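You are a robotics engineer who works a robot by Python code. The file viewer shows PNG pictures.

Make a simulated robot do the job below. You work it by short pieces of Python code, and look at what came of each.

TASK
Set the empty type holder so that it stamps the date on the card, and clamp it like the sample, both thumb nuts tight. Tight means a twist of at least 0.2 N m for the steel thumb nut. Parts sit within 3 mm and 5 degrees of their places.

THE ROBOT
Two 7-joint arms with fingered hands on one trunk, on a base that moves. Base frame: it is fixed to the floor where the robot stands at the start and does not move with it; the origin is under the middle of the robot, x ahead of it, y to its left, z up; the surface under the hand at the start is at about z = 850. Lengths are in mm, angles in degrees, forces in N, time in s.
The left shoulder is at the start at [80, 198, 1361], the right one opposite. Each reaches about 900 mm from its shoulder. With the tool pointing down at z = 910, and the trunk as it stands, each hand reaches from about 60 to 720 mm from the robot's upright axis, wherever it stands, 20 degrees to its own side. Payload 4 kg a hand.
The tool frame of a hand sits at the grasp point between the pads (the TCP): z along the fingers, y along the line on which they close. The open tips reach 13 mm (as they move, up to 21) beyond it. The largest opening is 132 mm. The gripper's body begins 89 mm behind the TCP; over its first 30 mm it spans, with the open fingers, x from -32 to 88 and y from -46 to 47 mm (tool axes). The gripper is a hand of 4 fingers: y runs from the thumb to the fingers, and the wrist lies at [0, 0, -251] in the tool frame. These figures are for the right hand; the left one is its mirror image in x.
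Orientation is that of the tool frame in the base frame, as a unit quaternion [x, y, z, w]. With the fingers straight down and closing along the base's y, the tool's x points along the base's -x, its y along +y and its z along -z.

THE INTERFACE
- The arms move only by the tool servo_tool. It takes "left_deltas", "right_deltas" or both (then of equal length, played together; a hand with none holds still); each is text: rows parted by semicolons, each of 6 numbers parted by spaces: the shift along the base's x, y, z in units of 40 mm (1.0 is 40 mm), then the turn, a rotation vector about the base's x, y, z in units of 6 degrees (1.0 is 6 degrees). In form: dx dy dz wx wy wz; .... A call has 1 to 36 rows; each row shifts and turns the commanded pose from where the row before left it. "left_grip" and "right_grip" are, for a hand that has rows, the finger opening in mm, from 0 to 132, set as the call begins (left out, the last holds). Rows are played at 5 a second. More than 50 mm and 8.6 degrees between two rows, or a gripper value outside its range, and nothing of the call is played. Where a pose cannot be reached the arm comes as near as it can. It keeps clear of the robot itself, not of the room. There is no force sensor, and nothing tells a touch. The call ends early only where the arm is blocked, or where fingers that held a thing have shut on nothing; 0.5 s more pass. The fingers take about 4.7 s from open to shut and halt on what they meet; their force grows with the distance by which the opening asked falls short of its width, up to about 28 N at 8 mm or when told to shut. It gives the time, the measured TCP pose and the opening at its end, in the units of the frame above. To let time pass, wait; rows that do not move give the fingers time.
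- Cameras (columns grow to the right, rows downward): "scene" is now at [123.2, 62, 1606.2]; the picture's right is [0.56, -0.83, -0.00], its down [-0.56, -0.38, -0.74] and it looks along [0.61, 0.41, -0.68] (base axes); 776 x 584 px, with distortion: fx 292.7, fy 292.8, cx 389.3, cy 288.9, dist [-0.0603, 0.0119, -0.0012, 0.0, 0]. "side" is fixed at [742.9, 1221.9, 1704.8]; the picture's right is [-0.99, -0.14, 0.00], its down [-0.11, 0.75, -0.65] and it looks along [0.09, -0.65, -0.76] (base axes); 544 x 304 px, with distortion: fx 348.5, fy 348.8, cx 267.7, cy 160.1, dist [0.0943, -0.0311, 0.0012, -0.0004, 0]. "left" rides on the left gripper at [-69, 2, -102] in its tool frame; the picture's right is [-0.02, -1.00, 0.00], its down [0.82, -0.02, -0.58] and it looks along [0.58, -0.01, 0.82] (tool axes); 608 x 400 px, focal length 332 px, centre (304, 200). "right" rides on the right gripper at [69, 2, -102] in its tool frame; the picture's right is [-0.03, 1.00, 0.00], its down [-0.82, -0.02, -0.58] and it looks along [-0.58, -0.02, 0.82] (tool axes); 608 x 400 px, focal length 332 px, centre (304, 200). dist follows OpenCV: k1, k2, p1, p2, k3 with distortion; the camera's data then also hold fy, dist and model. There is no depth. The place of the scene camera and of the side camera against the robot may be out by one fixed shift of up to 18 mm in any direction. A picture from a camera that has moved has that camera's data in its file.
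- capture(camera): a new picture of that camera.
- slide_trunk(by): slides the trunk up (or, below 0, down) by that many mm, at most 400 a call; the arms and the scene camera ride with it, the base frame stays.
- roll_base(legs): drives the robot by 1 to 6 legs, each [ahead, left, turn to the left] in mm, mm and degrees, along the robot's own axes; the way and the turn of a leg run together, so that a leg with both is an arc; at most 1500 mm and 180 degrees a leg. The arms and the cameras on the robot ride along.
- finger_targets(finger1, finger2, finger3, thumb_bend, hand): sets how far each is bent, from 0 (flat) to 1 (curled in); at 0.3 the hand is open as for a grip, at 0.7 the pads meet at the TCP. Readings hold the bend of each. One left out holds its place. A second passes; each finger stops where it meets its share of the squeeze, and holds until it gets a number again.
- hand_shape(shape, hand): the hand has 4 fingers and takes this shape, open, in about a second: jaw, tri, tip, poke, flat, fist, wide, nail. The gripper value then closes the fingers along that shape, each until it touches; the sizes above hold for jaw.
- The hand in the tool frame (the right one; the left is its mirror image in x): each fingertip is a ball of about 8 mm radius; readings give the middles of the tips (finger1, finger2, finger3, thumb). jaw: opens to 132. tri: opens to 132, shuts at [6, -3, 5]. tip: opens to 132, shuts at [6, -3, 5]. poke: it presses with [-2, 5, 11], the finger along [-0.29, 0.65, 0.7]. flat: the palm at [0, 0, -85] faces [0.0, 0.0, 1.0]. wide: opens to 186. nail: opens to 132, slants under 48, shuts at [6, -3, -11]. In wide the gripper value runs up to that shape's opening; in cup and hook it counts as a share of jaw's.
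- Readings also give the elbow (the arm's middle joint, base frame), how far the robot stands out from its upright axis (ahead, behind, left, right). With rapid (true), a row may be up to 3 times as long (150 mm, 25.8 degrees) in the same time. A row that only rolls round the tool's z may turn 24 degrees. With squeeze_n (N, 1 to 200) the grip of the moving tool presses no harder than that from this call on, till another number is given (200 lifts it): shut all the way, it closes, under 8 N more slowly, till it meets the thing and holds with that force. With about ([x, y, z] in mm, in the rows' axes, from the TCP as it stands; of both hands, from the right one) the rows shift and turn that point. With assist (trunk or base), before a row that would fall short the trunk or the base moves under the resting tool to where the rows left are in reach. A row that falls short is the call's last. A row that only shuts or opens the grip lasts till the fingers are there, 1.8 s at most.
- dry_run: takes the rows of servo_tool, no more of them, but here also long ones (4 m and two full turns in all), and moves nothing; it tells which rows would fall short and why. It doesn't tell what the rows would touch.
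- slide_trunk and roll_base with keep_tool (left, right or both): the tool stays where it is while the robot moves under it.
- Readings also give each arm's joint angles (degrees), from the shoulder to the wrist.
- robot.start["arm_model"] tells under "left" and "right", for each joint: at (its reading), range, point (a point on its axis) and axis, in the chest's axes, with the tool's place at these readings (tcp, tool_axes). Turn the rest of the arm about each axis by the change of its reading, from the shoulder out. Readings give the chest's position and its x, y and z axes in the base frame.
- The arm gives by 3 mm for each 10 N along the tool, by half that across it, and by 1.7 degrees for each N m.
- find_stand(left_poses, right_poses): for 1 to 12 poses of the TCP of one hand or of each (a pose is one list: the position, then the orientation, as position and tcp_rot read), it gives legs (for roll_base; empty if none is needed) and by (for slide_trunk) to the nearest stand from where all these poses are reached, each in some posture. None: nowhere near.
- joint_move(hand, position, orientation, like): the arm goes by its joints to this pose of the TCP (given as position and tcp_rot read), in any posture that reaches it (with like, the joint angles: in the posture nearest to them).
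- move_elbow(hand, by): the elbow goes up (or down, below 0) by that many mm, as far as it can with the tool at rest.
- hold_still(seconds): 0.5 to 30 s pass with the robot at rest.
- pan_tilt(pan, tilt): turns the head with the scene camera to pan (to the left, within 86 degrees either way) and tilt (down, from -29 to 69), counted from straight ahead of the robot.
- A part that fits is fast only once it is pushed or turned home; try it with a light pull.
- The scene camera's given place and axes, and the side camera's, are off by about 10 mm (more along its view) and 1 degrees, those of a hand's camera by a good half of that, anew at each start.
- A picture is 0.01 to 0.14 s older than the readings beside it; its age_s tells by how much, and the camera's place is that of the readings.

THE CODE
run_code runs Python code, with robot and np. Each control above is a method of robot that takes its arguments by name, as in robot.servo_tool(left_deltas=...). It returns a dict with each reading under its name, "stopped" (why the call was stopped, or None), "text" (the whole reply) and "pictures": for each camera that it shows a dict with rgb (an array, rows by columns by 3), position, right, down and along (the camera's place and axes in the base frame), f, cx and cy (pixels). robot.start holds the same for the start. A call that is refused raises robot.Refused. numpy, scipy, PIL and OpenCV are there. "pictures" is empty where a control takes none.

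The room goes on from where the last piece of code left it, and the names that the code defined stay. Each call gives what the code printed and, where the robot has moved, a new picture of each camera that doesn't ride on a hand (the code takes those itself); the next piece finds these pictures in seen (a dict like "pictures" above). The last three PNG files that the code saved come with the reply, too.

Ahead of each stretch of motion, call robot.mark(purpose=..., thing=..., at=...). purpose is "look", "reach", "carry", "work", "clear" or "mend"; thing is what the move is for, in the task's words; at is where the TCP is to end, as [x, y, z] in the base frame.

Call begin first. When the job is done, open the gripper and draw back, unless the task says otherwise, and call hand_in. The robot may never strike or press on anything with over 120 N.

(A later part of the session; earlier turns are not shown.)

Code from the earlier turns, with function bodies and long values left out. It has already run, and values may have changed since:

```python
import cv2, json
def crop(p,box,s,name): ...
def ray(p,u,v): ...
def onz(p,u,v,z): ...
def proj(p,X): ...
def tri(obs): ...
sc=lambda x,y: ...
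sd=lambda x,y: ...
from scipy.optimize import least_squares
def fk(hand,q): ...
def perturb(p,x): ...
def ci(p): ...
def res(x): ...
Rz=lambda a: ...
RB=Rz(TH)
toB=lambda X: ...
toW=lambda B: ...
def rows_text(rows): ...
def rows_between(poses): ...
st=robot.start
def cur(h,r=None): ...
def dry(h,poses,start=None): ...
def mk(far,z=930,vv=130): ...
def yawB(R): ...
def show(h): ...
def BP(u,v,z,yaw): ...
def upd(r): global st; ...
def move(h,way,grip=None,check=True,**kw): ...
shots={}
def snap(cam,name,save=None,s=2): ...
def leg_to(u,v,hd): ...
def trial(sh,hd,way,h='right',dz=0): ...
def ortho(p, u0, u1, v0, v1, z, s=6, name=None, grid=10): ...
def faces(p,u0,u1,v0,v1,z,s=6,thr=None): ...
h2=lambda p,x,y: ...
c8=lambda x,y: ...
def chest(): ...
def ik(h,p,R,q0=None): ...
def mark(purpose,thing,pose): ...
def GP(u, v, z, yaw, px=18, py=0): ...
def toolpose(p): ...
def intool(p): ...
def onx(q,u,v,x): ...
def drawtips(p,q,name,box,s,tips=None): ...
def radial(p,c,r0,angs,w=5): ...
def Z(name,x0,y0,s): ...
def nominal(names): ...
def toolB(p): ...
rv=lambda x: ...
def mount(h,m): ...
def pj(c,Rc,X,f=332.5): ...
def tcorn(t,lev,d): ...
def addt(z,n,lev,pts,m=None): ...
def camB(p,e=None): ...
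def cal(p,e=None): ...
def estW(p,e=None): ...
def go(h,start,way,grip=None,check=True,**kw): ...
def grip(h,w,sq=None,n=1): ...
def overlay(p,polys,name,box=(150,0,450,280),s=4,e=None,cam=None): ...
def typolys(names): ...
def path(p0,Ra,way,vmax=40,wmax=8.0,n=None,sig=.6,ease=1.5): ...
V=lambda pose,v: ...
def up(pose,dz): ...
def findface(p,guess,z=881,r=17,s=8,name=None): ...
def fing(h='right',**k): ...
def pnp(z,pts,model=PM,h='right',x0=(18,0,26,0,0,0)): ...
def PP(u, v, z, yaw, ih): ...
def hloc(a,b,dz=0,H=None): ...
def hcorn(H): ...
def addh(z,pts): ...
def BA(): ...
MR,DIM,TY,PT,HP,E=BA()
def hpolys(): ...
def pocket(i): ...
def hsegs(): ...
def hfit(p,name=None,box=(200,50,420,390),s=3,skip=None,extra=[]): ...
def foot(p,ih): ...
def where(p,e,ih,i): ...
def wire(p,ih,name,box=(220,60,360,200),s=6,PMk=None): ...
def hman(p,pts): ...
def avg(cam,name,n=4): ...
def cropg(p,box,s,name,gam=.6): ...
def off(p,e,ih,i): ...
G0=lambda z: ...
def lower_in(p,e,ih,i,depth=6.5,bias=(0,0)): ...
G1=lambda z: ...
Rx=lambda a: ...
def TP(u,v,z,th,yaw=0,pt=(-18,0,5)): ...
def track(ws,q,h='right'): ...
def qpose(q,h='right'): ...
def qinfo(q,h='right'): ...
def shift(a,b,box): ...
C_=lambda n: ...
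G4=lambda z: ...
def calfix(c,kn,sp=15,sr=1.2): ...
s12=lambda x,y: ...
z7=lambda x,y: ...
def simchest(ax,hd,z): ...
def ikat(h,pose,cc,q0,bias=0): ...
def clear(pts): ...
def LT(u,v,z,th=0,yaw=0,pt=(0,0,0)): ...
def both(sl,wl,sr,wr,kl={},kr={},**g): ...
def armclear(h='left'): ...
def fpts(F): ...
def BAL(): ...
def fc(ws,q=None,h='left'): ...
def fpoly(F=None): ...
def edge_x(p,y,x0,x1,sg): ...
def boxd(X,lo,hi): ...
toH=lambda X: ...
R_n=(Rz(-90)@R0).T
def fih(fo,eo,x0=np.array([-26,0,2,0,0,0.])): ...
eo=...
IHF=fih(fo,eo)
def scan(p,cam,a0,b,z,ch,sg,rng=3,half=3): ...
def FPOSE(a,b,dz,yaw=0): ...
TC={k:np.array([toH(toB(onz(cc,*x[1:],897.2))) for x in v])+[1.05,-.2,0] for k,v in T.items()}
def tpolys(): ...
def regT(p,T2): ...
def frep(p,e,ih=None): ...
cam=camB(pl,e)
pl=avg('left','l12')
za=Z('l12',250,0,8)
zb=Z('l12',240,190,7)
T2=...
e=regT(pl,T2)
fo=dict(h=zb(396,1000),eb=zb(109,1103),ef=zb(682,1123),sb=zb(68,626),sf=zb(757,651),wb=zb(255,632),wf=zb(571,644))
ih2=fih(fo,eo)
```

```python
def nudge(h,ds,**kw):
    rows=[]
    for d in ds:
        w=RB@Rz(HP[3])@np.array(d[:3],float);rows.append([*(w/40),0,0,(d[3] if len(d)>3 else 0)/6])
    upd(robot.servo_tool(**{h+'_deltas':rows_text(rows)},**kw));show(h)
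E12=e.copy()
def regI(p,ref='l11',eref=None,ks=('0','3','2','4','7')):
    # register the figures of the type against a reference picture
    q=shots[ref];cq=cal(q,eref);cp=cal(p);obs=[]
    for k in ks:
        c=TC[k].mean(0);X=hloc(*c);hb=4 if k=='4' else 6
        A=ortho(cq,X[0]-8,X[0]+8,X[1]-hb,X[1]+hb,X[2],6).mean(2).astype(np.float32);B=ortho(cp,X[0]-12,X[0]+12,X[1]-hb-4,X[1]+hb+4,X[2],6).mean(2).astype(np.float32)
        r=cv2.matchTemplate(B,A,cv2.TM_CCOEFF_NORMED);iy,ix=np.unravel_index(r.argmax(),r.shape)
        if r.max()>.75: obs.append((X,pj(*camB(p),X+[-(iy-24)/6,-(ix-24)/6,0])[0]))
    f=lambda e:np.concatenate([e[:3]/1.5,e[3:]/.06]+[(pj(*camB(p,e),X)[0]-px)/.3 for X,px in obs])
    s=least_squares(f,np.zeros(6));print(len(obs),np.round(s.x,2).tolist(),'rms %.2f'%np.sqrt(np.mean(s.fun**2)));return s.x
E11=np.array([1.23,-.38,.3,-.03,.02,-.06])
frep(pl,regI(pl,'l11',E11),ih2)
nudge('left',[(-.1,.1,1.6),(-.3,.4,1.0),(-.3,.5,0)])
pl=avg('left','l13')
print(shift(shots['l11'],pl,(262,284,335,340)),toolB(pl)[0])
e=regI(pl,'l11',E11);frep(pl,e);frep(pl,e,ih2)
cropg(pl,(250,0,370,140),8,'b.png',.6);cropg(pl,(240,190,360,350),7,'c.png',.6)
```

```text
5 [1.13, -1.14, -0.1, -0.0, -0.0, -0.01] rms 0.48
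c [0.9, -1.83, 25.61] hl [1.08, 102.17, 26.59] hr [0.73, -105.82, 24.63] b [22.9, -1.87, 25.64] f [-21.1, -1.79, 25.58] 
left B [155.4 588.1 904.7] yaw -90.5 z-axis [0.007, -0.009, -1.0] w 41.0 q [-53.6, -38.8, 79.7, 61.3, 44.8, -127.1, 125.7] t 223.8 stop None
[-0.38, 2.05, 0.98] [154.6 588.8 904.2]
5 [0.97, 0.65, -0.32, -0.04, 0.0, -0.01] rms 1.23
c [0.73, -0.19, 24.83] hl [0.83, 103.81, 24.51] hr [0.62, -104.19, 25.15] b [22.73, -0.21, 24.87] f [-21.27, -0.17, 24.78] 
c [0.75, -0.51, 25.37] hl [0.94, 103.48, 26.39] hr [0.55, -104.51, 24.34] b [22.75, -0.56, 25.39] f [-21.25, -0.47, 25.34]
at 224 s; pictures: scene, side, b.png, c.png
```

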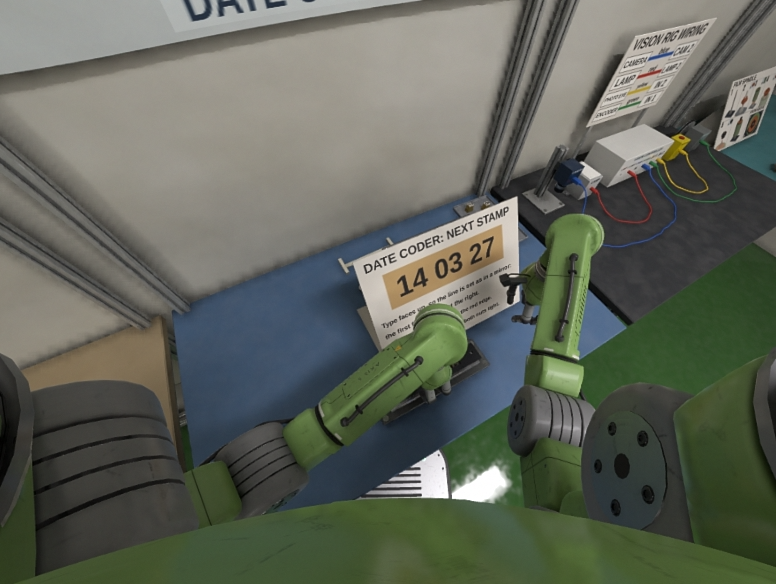

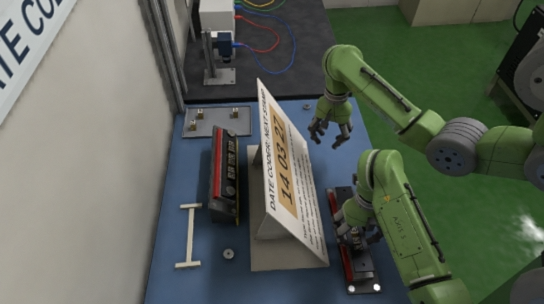

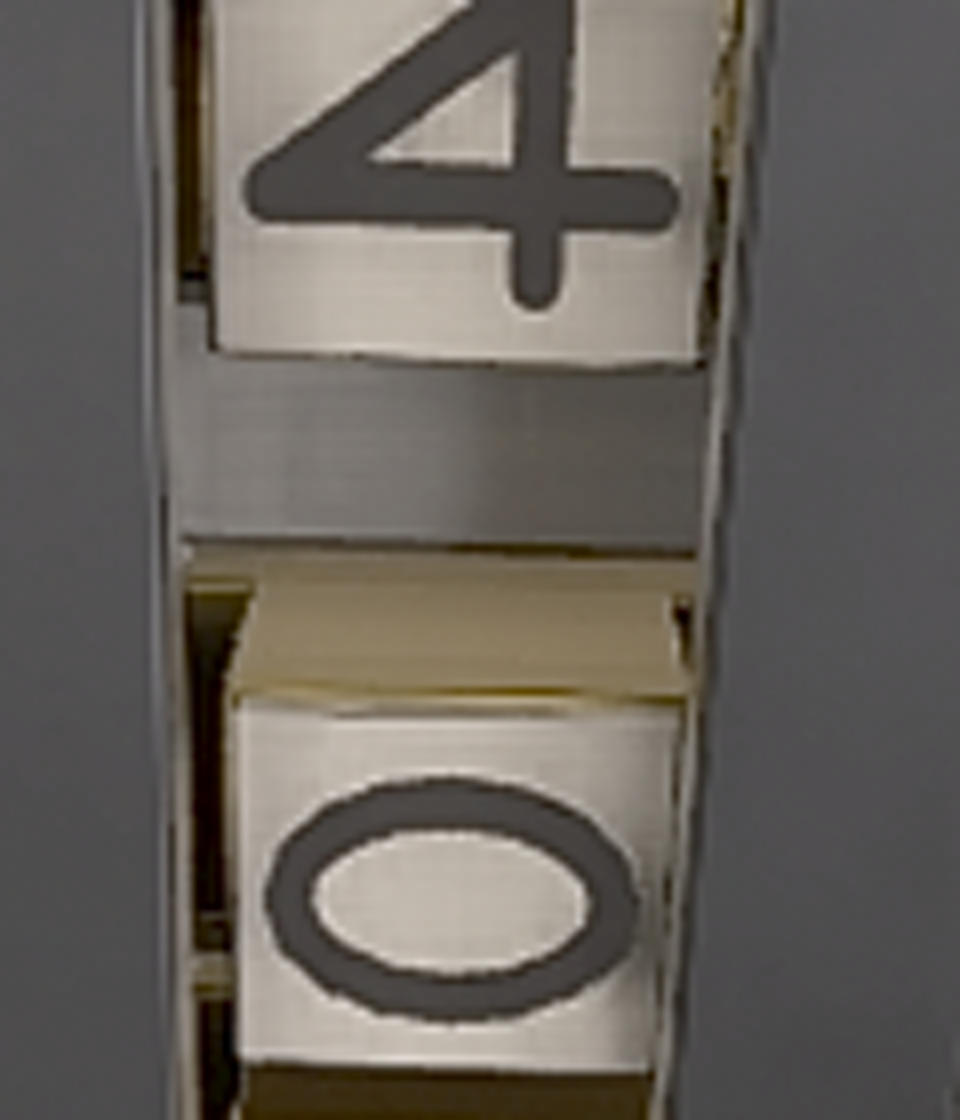

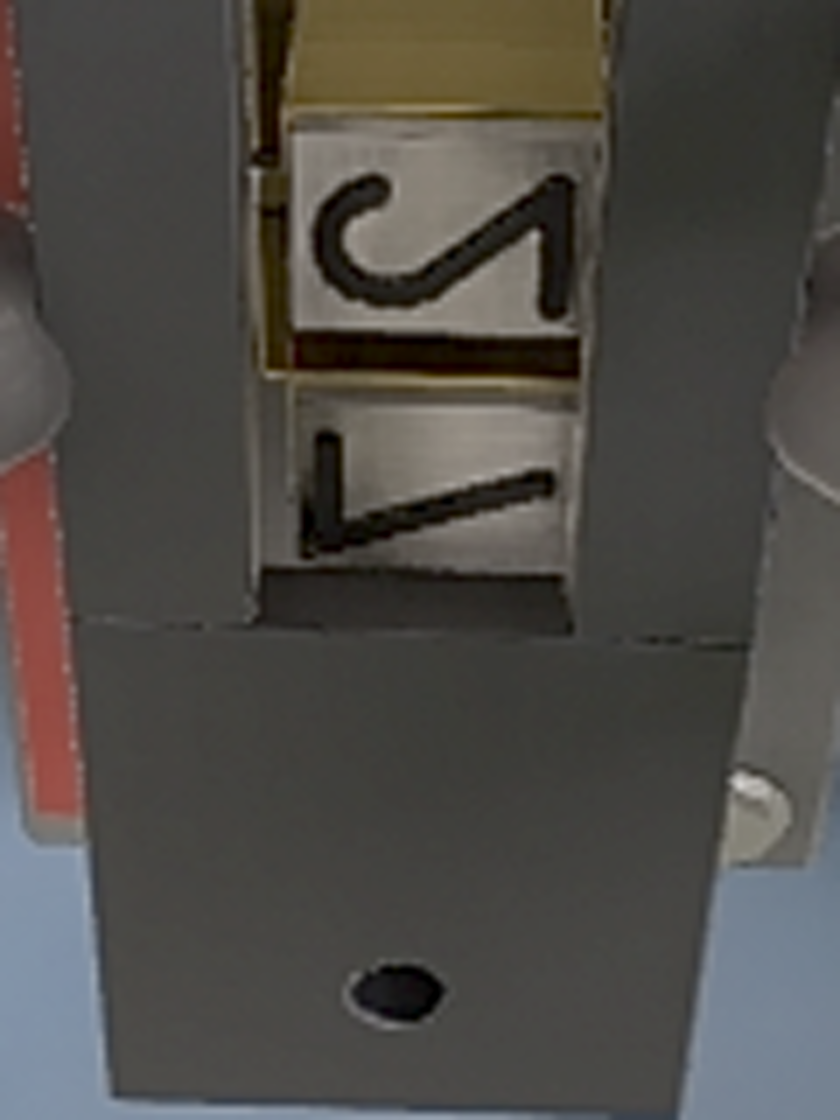

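```python
mark('mend','clamp frame',FPOSE(0,0,21))
nudge('left',[(0,0,1.8),(-.3,0,1.2)])
pl=avg('left','l14')
print(shift(shots['l11'],pl,(262,284,335,340)),toolB(pl)[0])
e=regI(pl,'l11',E11,('0','3','2','4'));frep(pl,e);regI(pl,'l11',E11,('7',))
cropg(pl,(250,0,370,140),8,'b.png',.6);cropg(pl,(240,190,360,350),7,'c.png',.6)
```

```text
left B [156.  591.2 906.9] yaw -90.5 z-axis [0.009, -0.008, -1.0] w 40.9 q [-53.7, -39.1, 80.1, 61.4, 44.9, -127.4, 126.0] t 224.7 stop None
[-0.27, 0.83, 0.98] [154.8 591.2 906.4]
4 [0.25, -0.62, -0.47, 0.0, -0.0, 0.01] rms 0.48
c [0.22, 0.91, 26.82] hl [0.27, 104.91, 26.77] hr [0.18, -103.09, 26.87] b [22.22, 0.9, 26.89] f [-21.78, 0.92, 26.75] 
1 [0.18, -0.6, -0.58, -0.0, -0.0, -0.0] rms 0.20
at 225 s; pictures: scene, side, b.png, c.png
```

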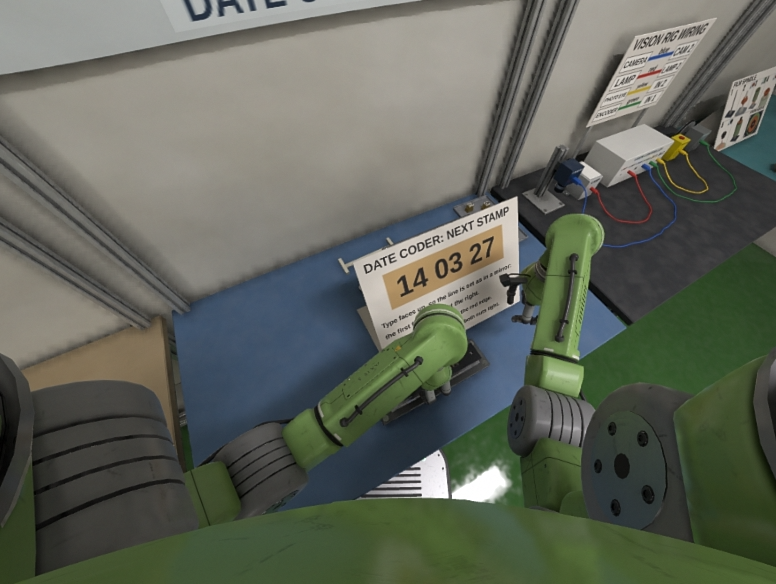

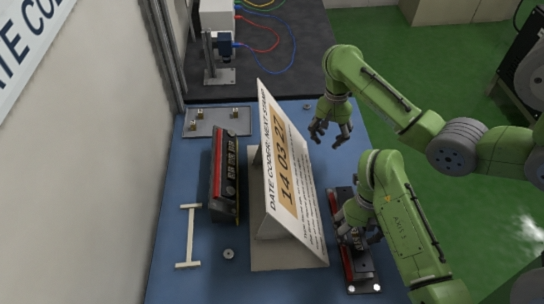

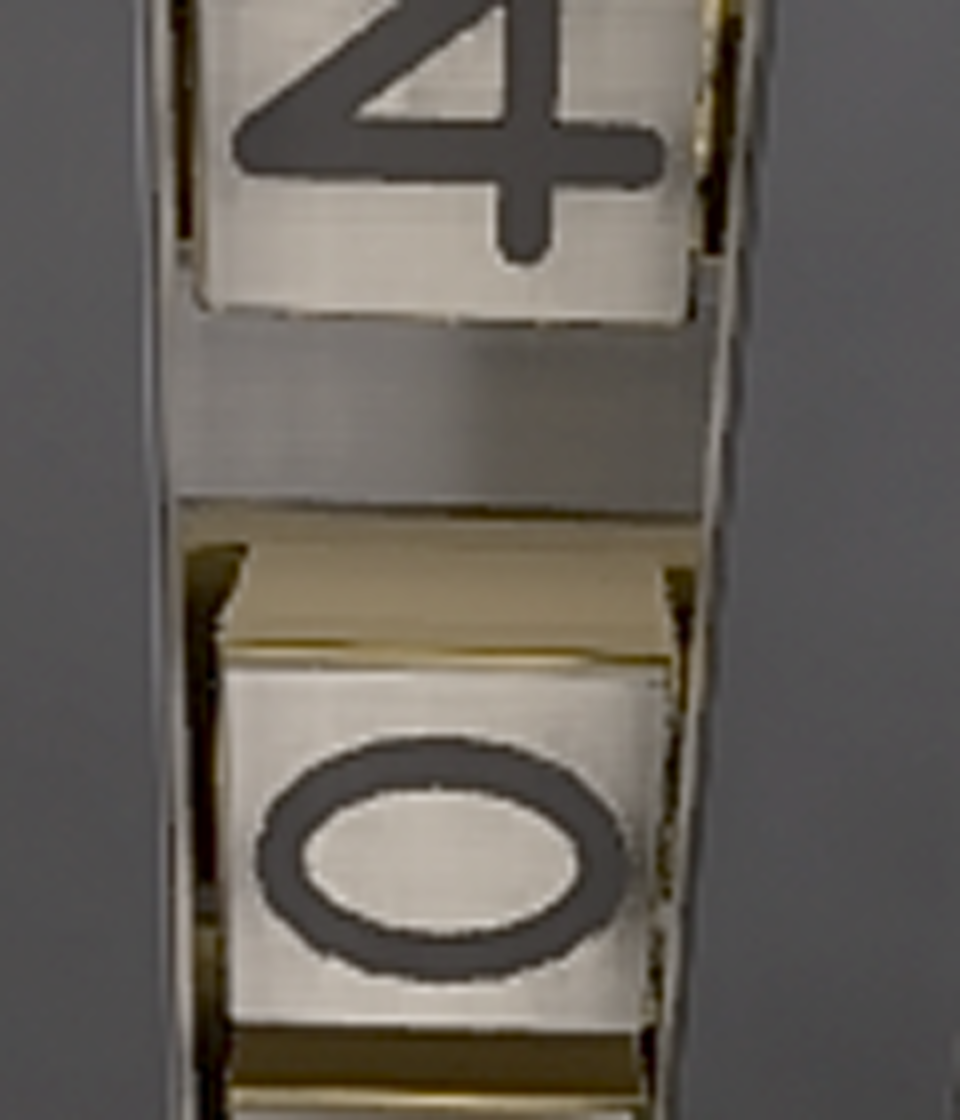

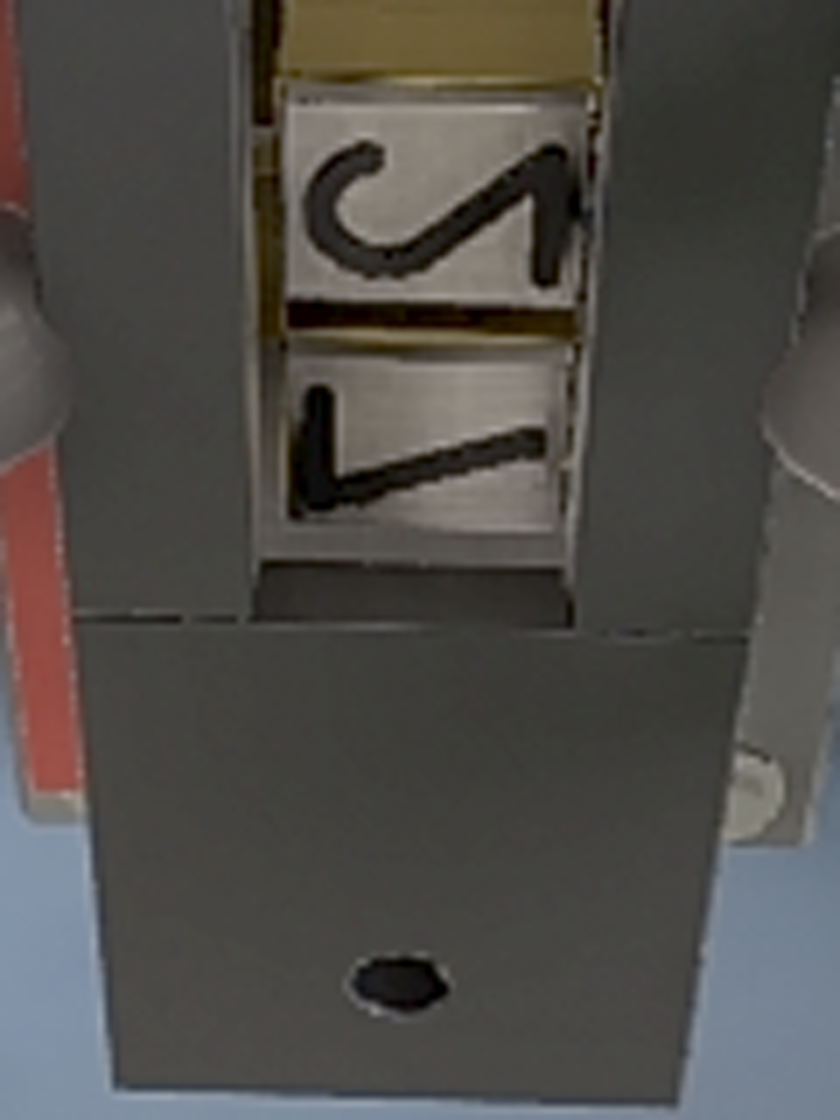

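```python
mark('carry','clamp frame',FPOSE(0,0,10.5))
nudge('left',[(-.3,-.3,-.4),(0,0,-.7),(0,0,-.7),(0,0,-.7)])
pl=avg('left','l15')
print(shift(shots['l11'],pl,(262,284,335,340)),toolB(pl)[0])
e=regI(pl,'l11',E11,('0','3','2','4'));frep(pl,e);regI(pl,'l11',E11,('7',))
cropg(pl,(250,0,370,140),8,'b.png',.6);cropg(pl,(240,190,360,350),7,'c.png',.6)
```

```text
left B [154.1 589.1 904.2] yaw -90.5 z-axis [0.006, -0.008, -1.0] w 40.9 q [-53.8, -38.8, 79.6, 61.3, 44.6, -126.8, 125.7] t 225.8 stop None
[-0.39, 0.12, 0.98] [153.1 590.  903.3]
4 [1.5, 0.04, -0.45, -0.0, -0.0, 0.07] rms 1.18
c [-0.2, 0.39, 23.74] hl [-0.23, 104.39, 23.65] hr [-0.17, -103.61, 23.83] b [21.8, 0.4, 23.78] f [-22.2, 0.38, 23.7] 
1 [1.49, -0.1, -0.07, -0.0, -0.0, -0.0] rms 0.35
at 226 s; pictures: scene, side, b.png, c.png
```

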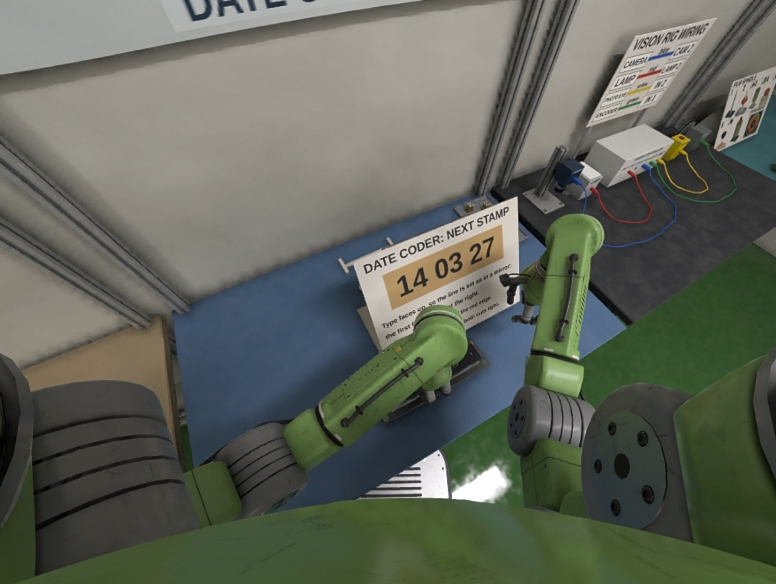

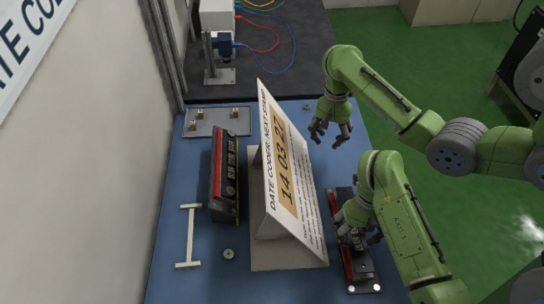

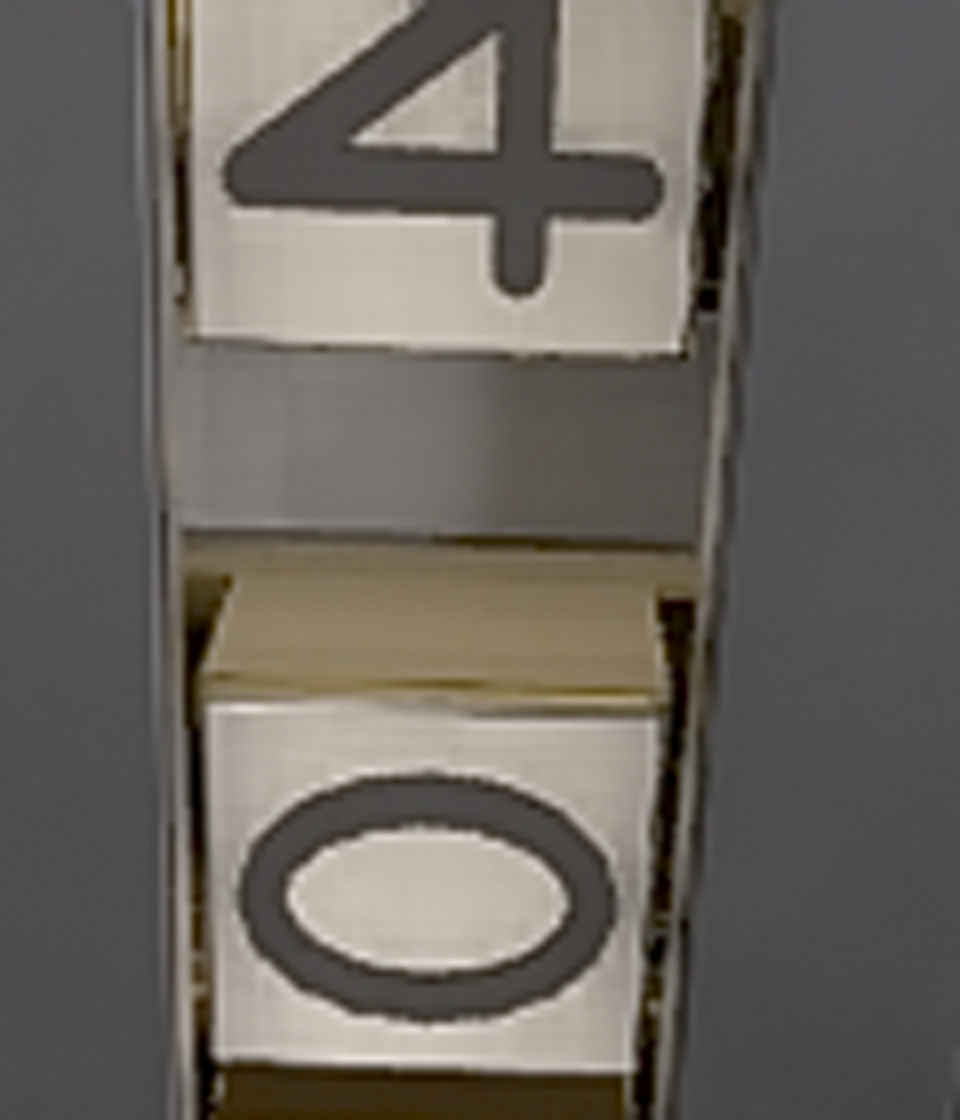

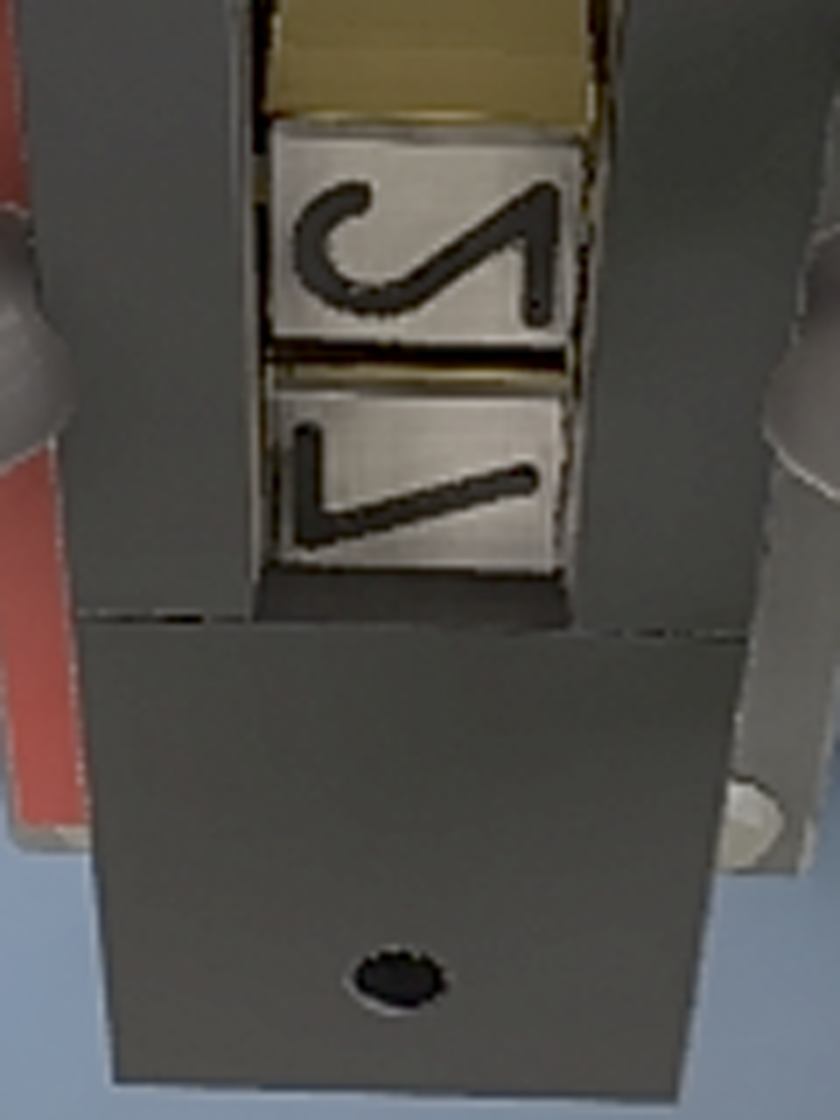

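```python
nudge('left',[(0,0,-.8)]*3+[(0,0,-1.1)]*2)
pl=avg('left','l16')
sh=shift(shots['l15'],pl,(262,286,335,320));print(sh,toolB(pl)[0])
e=regI(pl,'l11',E11,('0','3','2','4'));frep(pl,e)
sh=shift(shots['l15'],pl,(262,300,335,340));print(sh)
if abs(sh[1])<1 and toolB(pl)[0][2]+e[2]<899.6:
    nudge('left',[(0,0,-1.5)]+[(0,0,-2)]*3+[(0,0,-1.3)])
    pl=avg('left','l17');print(toolB(pl)[0])
    e=regI(pl,'l11',E11,('0','3','2','4'));frep(pl,e)
crop(pl,(0,0,608,400),2,'a.png');cropg(pl,(240,190,360,350),7,'c.png',.6)
```

```text
left B [154.9 591.6 899.6] yaw -90.5 z-axis [0.006, -0.008, -1.0] w 39.6 q [-53.8, -38.6, 78.9, 61.2, 44.1, -126.0, 125.1] t 227.2 stop None
[-1.25, -0.0, 0.99] [154.1 591.6 898.4]
4 [0.95, -1.34, 0.29, -0.01, 0.0, 0.1] rms 1.27
c [0.27, 0.59, 19.64] hl [0.11, 104.59, 19.57] hr [0.43, -103.41, 19.7] b [22.27, 0.62, 19.68] f [-21.73, 0.55, 19.59] 
[3.31, 4.53, 0.36]
at 227 s; pictures: scene, side, a.png, c.png
```

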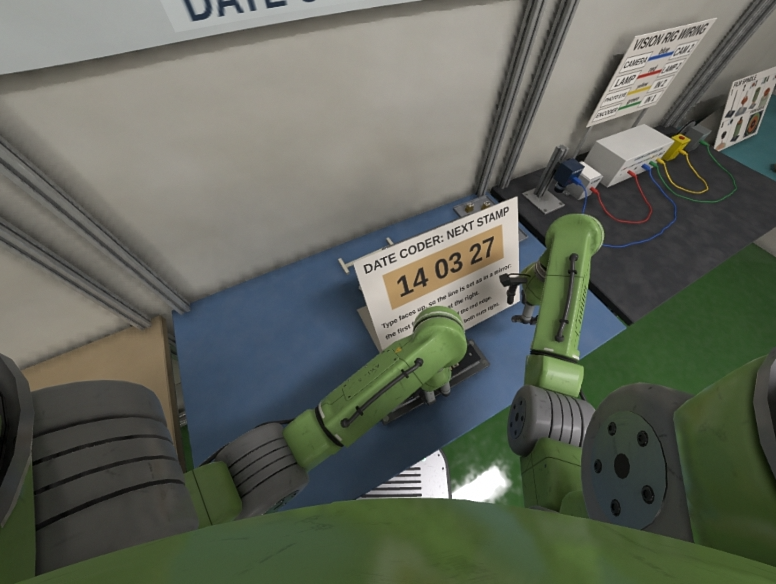

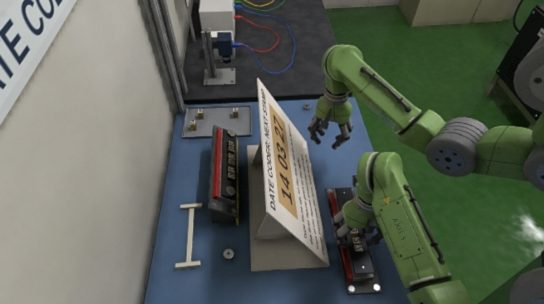

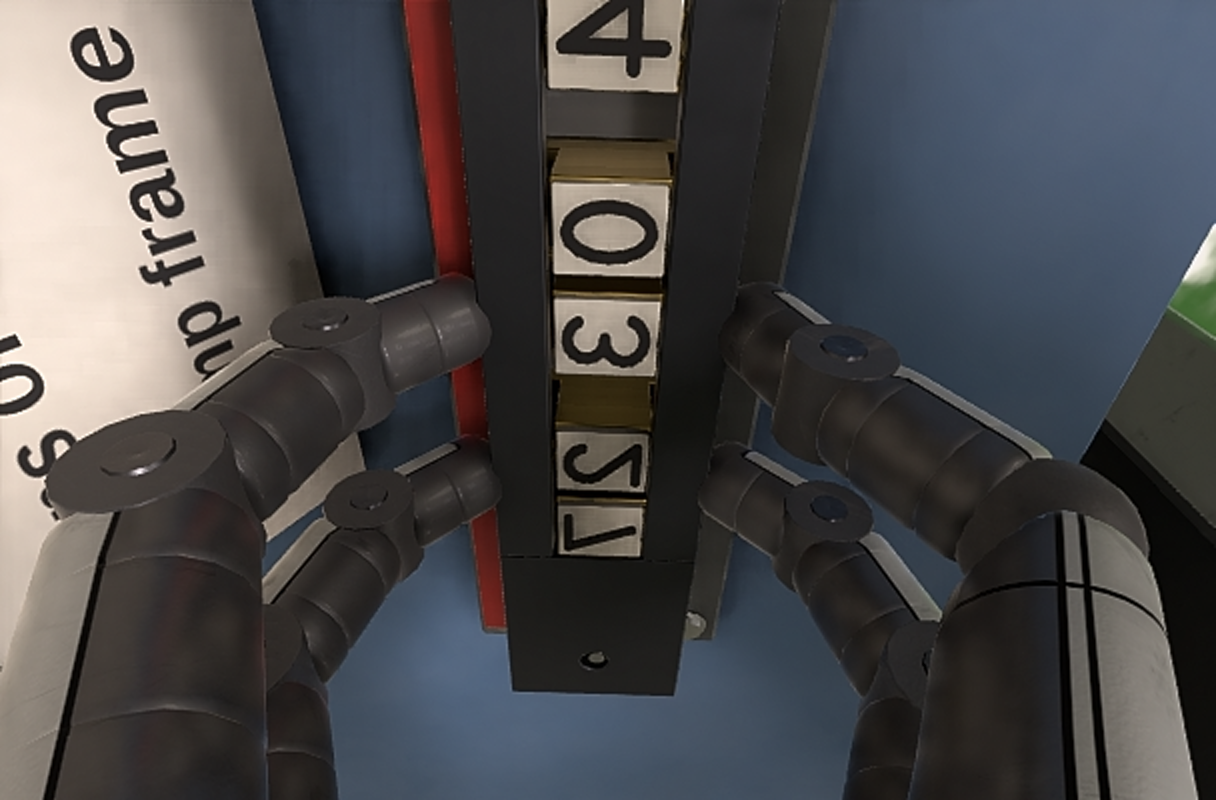

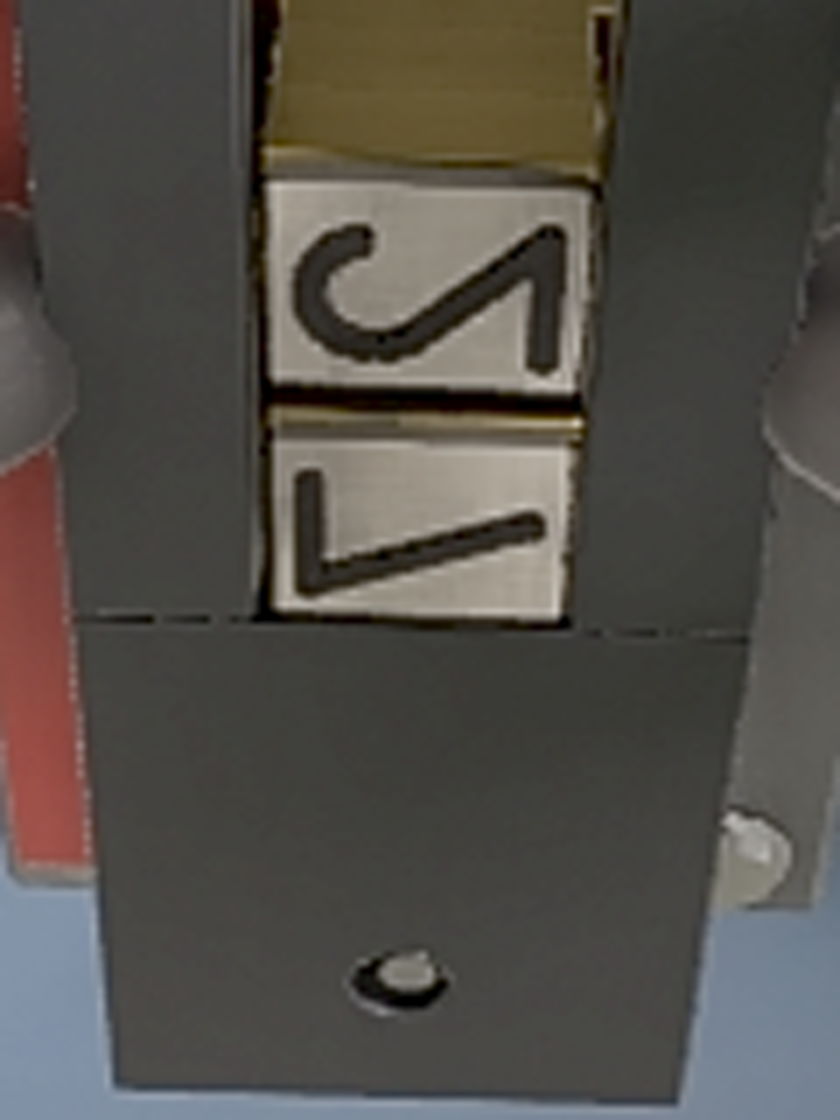

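```python
nudge('left',[(-.1,-.1,-1.3)]+[(0,0,-2.1)]*3+[(0,0,-1.5)])
pl=avg('left','l17');print(toolB(pl)[0])
e=regI(pl,'l11',E11,('0','3','2','4'));frep(pl,e)
crop(pl,(0,0,608,400),2,'a.png');cropg(pl,(240,200,360,360),7,'c.png',.6)
```

```text
left B [154.  590.6 891.2] yaw -90.5 z-axis [0.009, -0.005, -1.0] w 39.8 q [-53.8, -37.8, 77.3, 61.6, 43.7, -125.4, 124.8] t 228.4 stop None
[153.6 591.1 890.2]
4 [1.28, -0.8, -0.13, -0.01, 0.0, 0.11] rms 1.33
c [0.15, 0.64, 10.97] hl [-0.04, 104.64, 11.03] hr [0.35, -103.36, 10.92] b [22.15, 0.68, 11.05] f [-21.85, 0.6, 10.9]
at 228 s; pictures: scene, side, a.png, c.png
```

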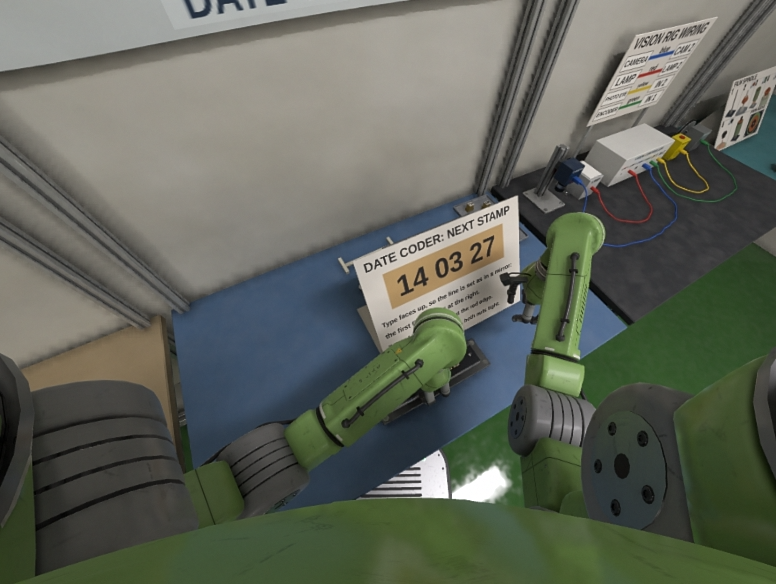

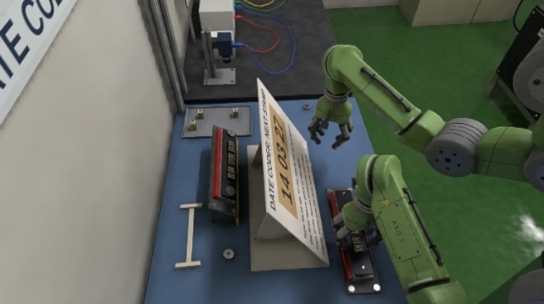

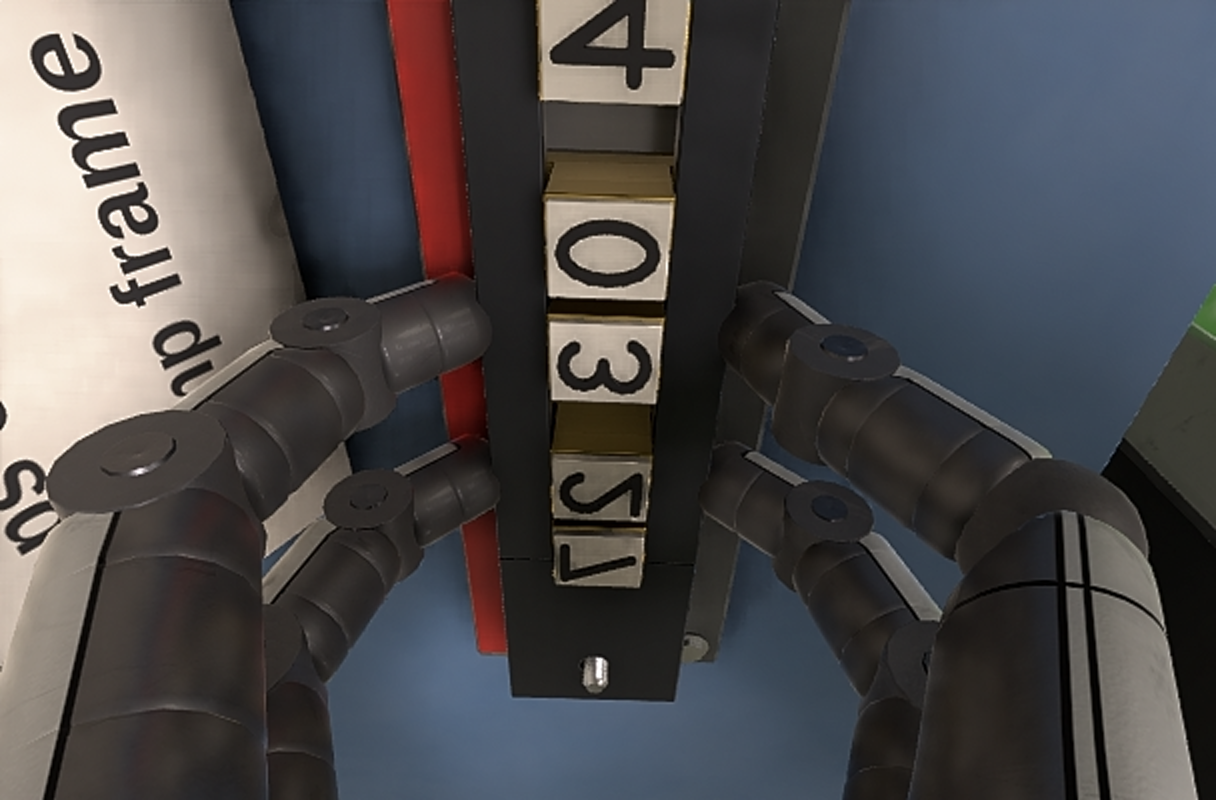

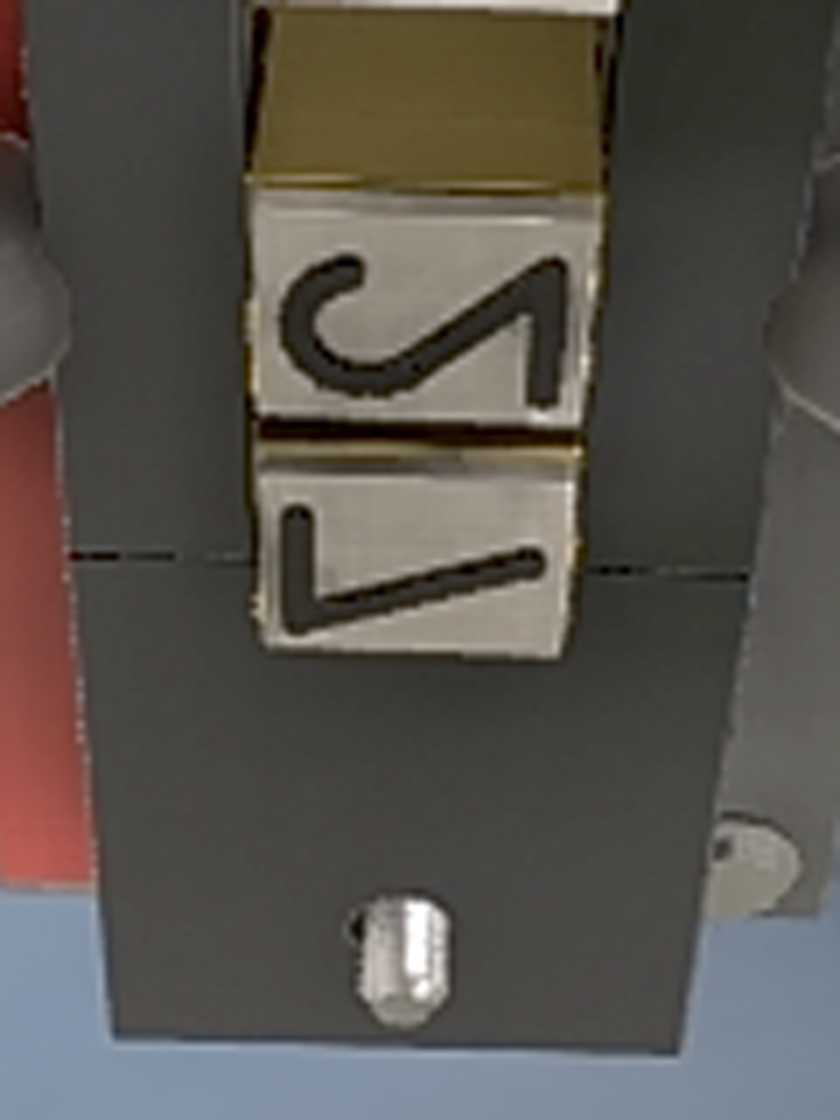

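```python
s0=estW(pl)
mark('clear','clamp frame',LT(154.5,600,930,0,-.7))
grip('left',54)
pl=avg('left','l18');e18=regI(pl,'l11',E11,('0','3','2','4'))
cropg(pl,(240,200,360,360),7,'c.png',.6)
go('left',s0,[V(up(s0,14),6),V(LT(154.3,600,930,0,-.7),14)])
pl=avg('left','l19');e19=regI(pl,'l11',E11,('0','3','2','4'))
crop(pl,(0,0,608,400),2,'a.png');cropg(pl,(245,140,365,290),7,'b.png',.6)
```

```text
w 55.0 [[-17.2, 35.1, 5.4], [17.9, 35.9, 4.8], [17.9, -35.2, 5.7], [-18.4, -35.5, 4.7]] t 229.9 None
4 [0.57, -0.13, -0.13, -0.01, 0.0, 0.14] rms 1.41
rows 6 left B [155.5 598.3 930.4] yaw -90.5 z-axis [0.001, -0.004, -1.0] w 54.8 q [-53.2, -42.7, 85.6, 62.4, 48.7, -132.5, 128.8] t 231.4 stop None
3 [1.33, -0.49, -0.85, -0.0, -0.0, 0.0] rms 0.33
at 231 s; pictures: scene, side, c.png, a.png, b.png
```

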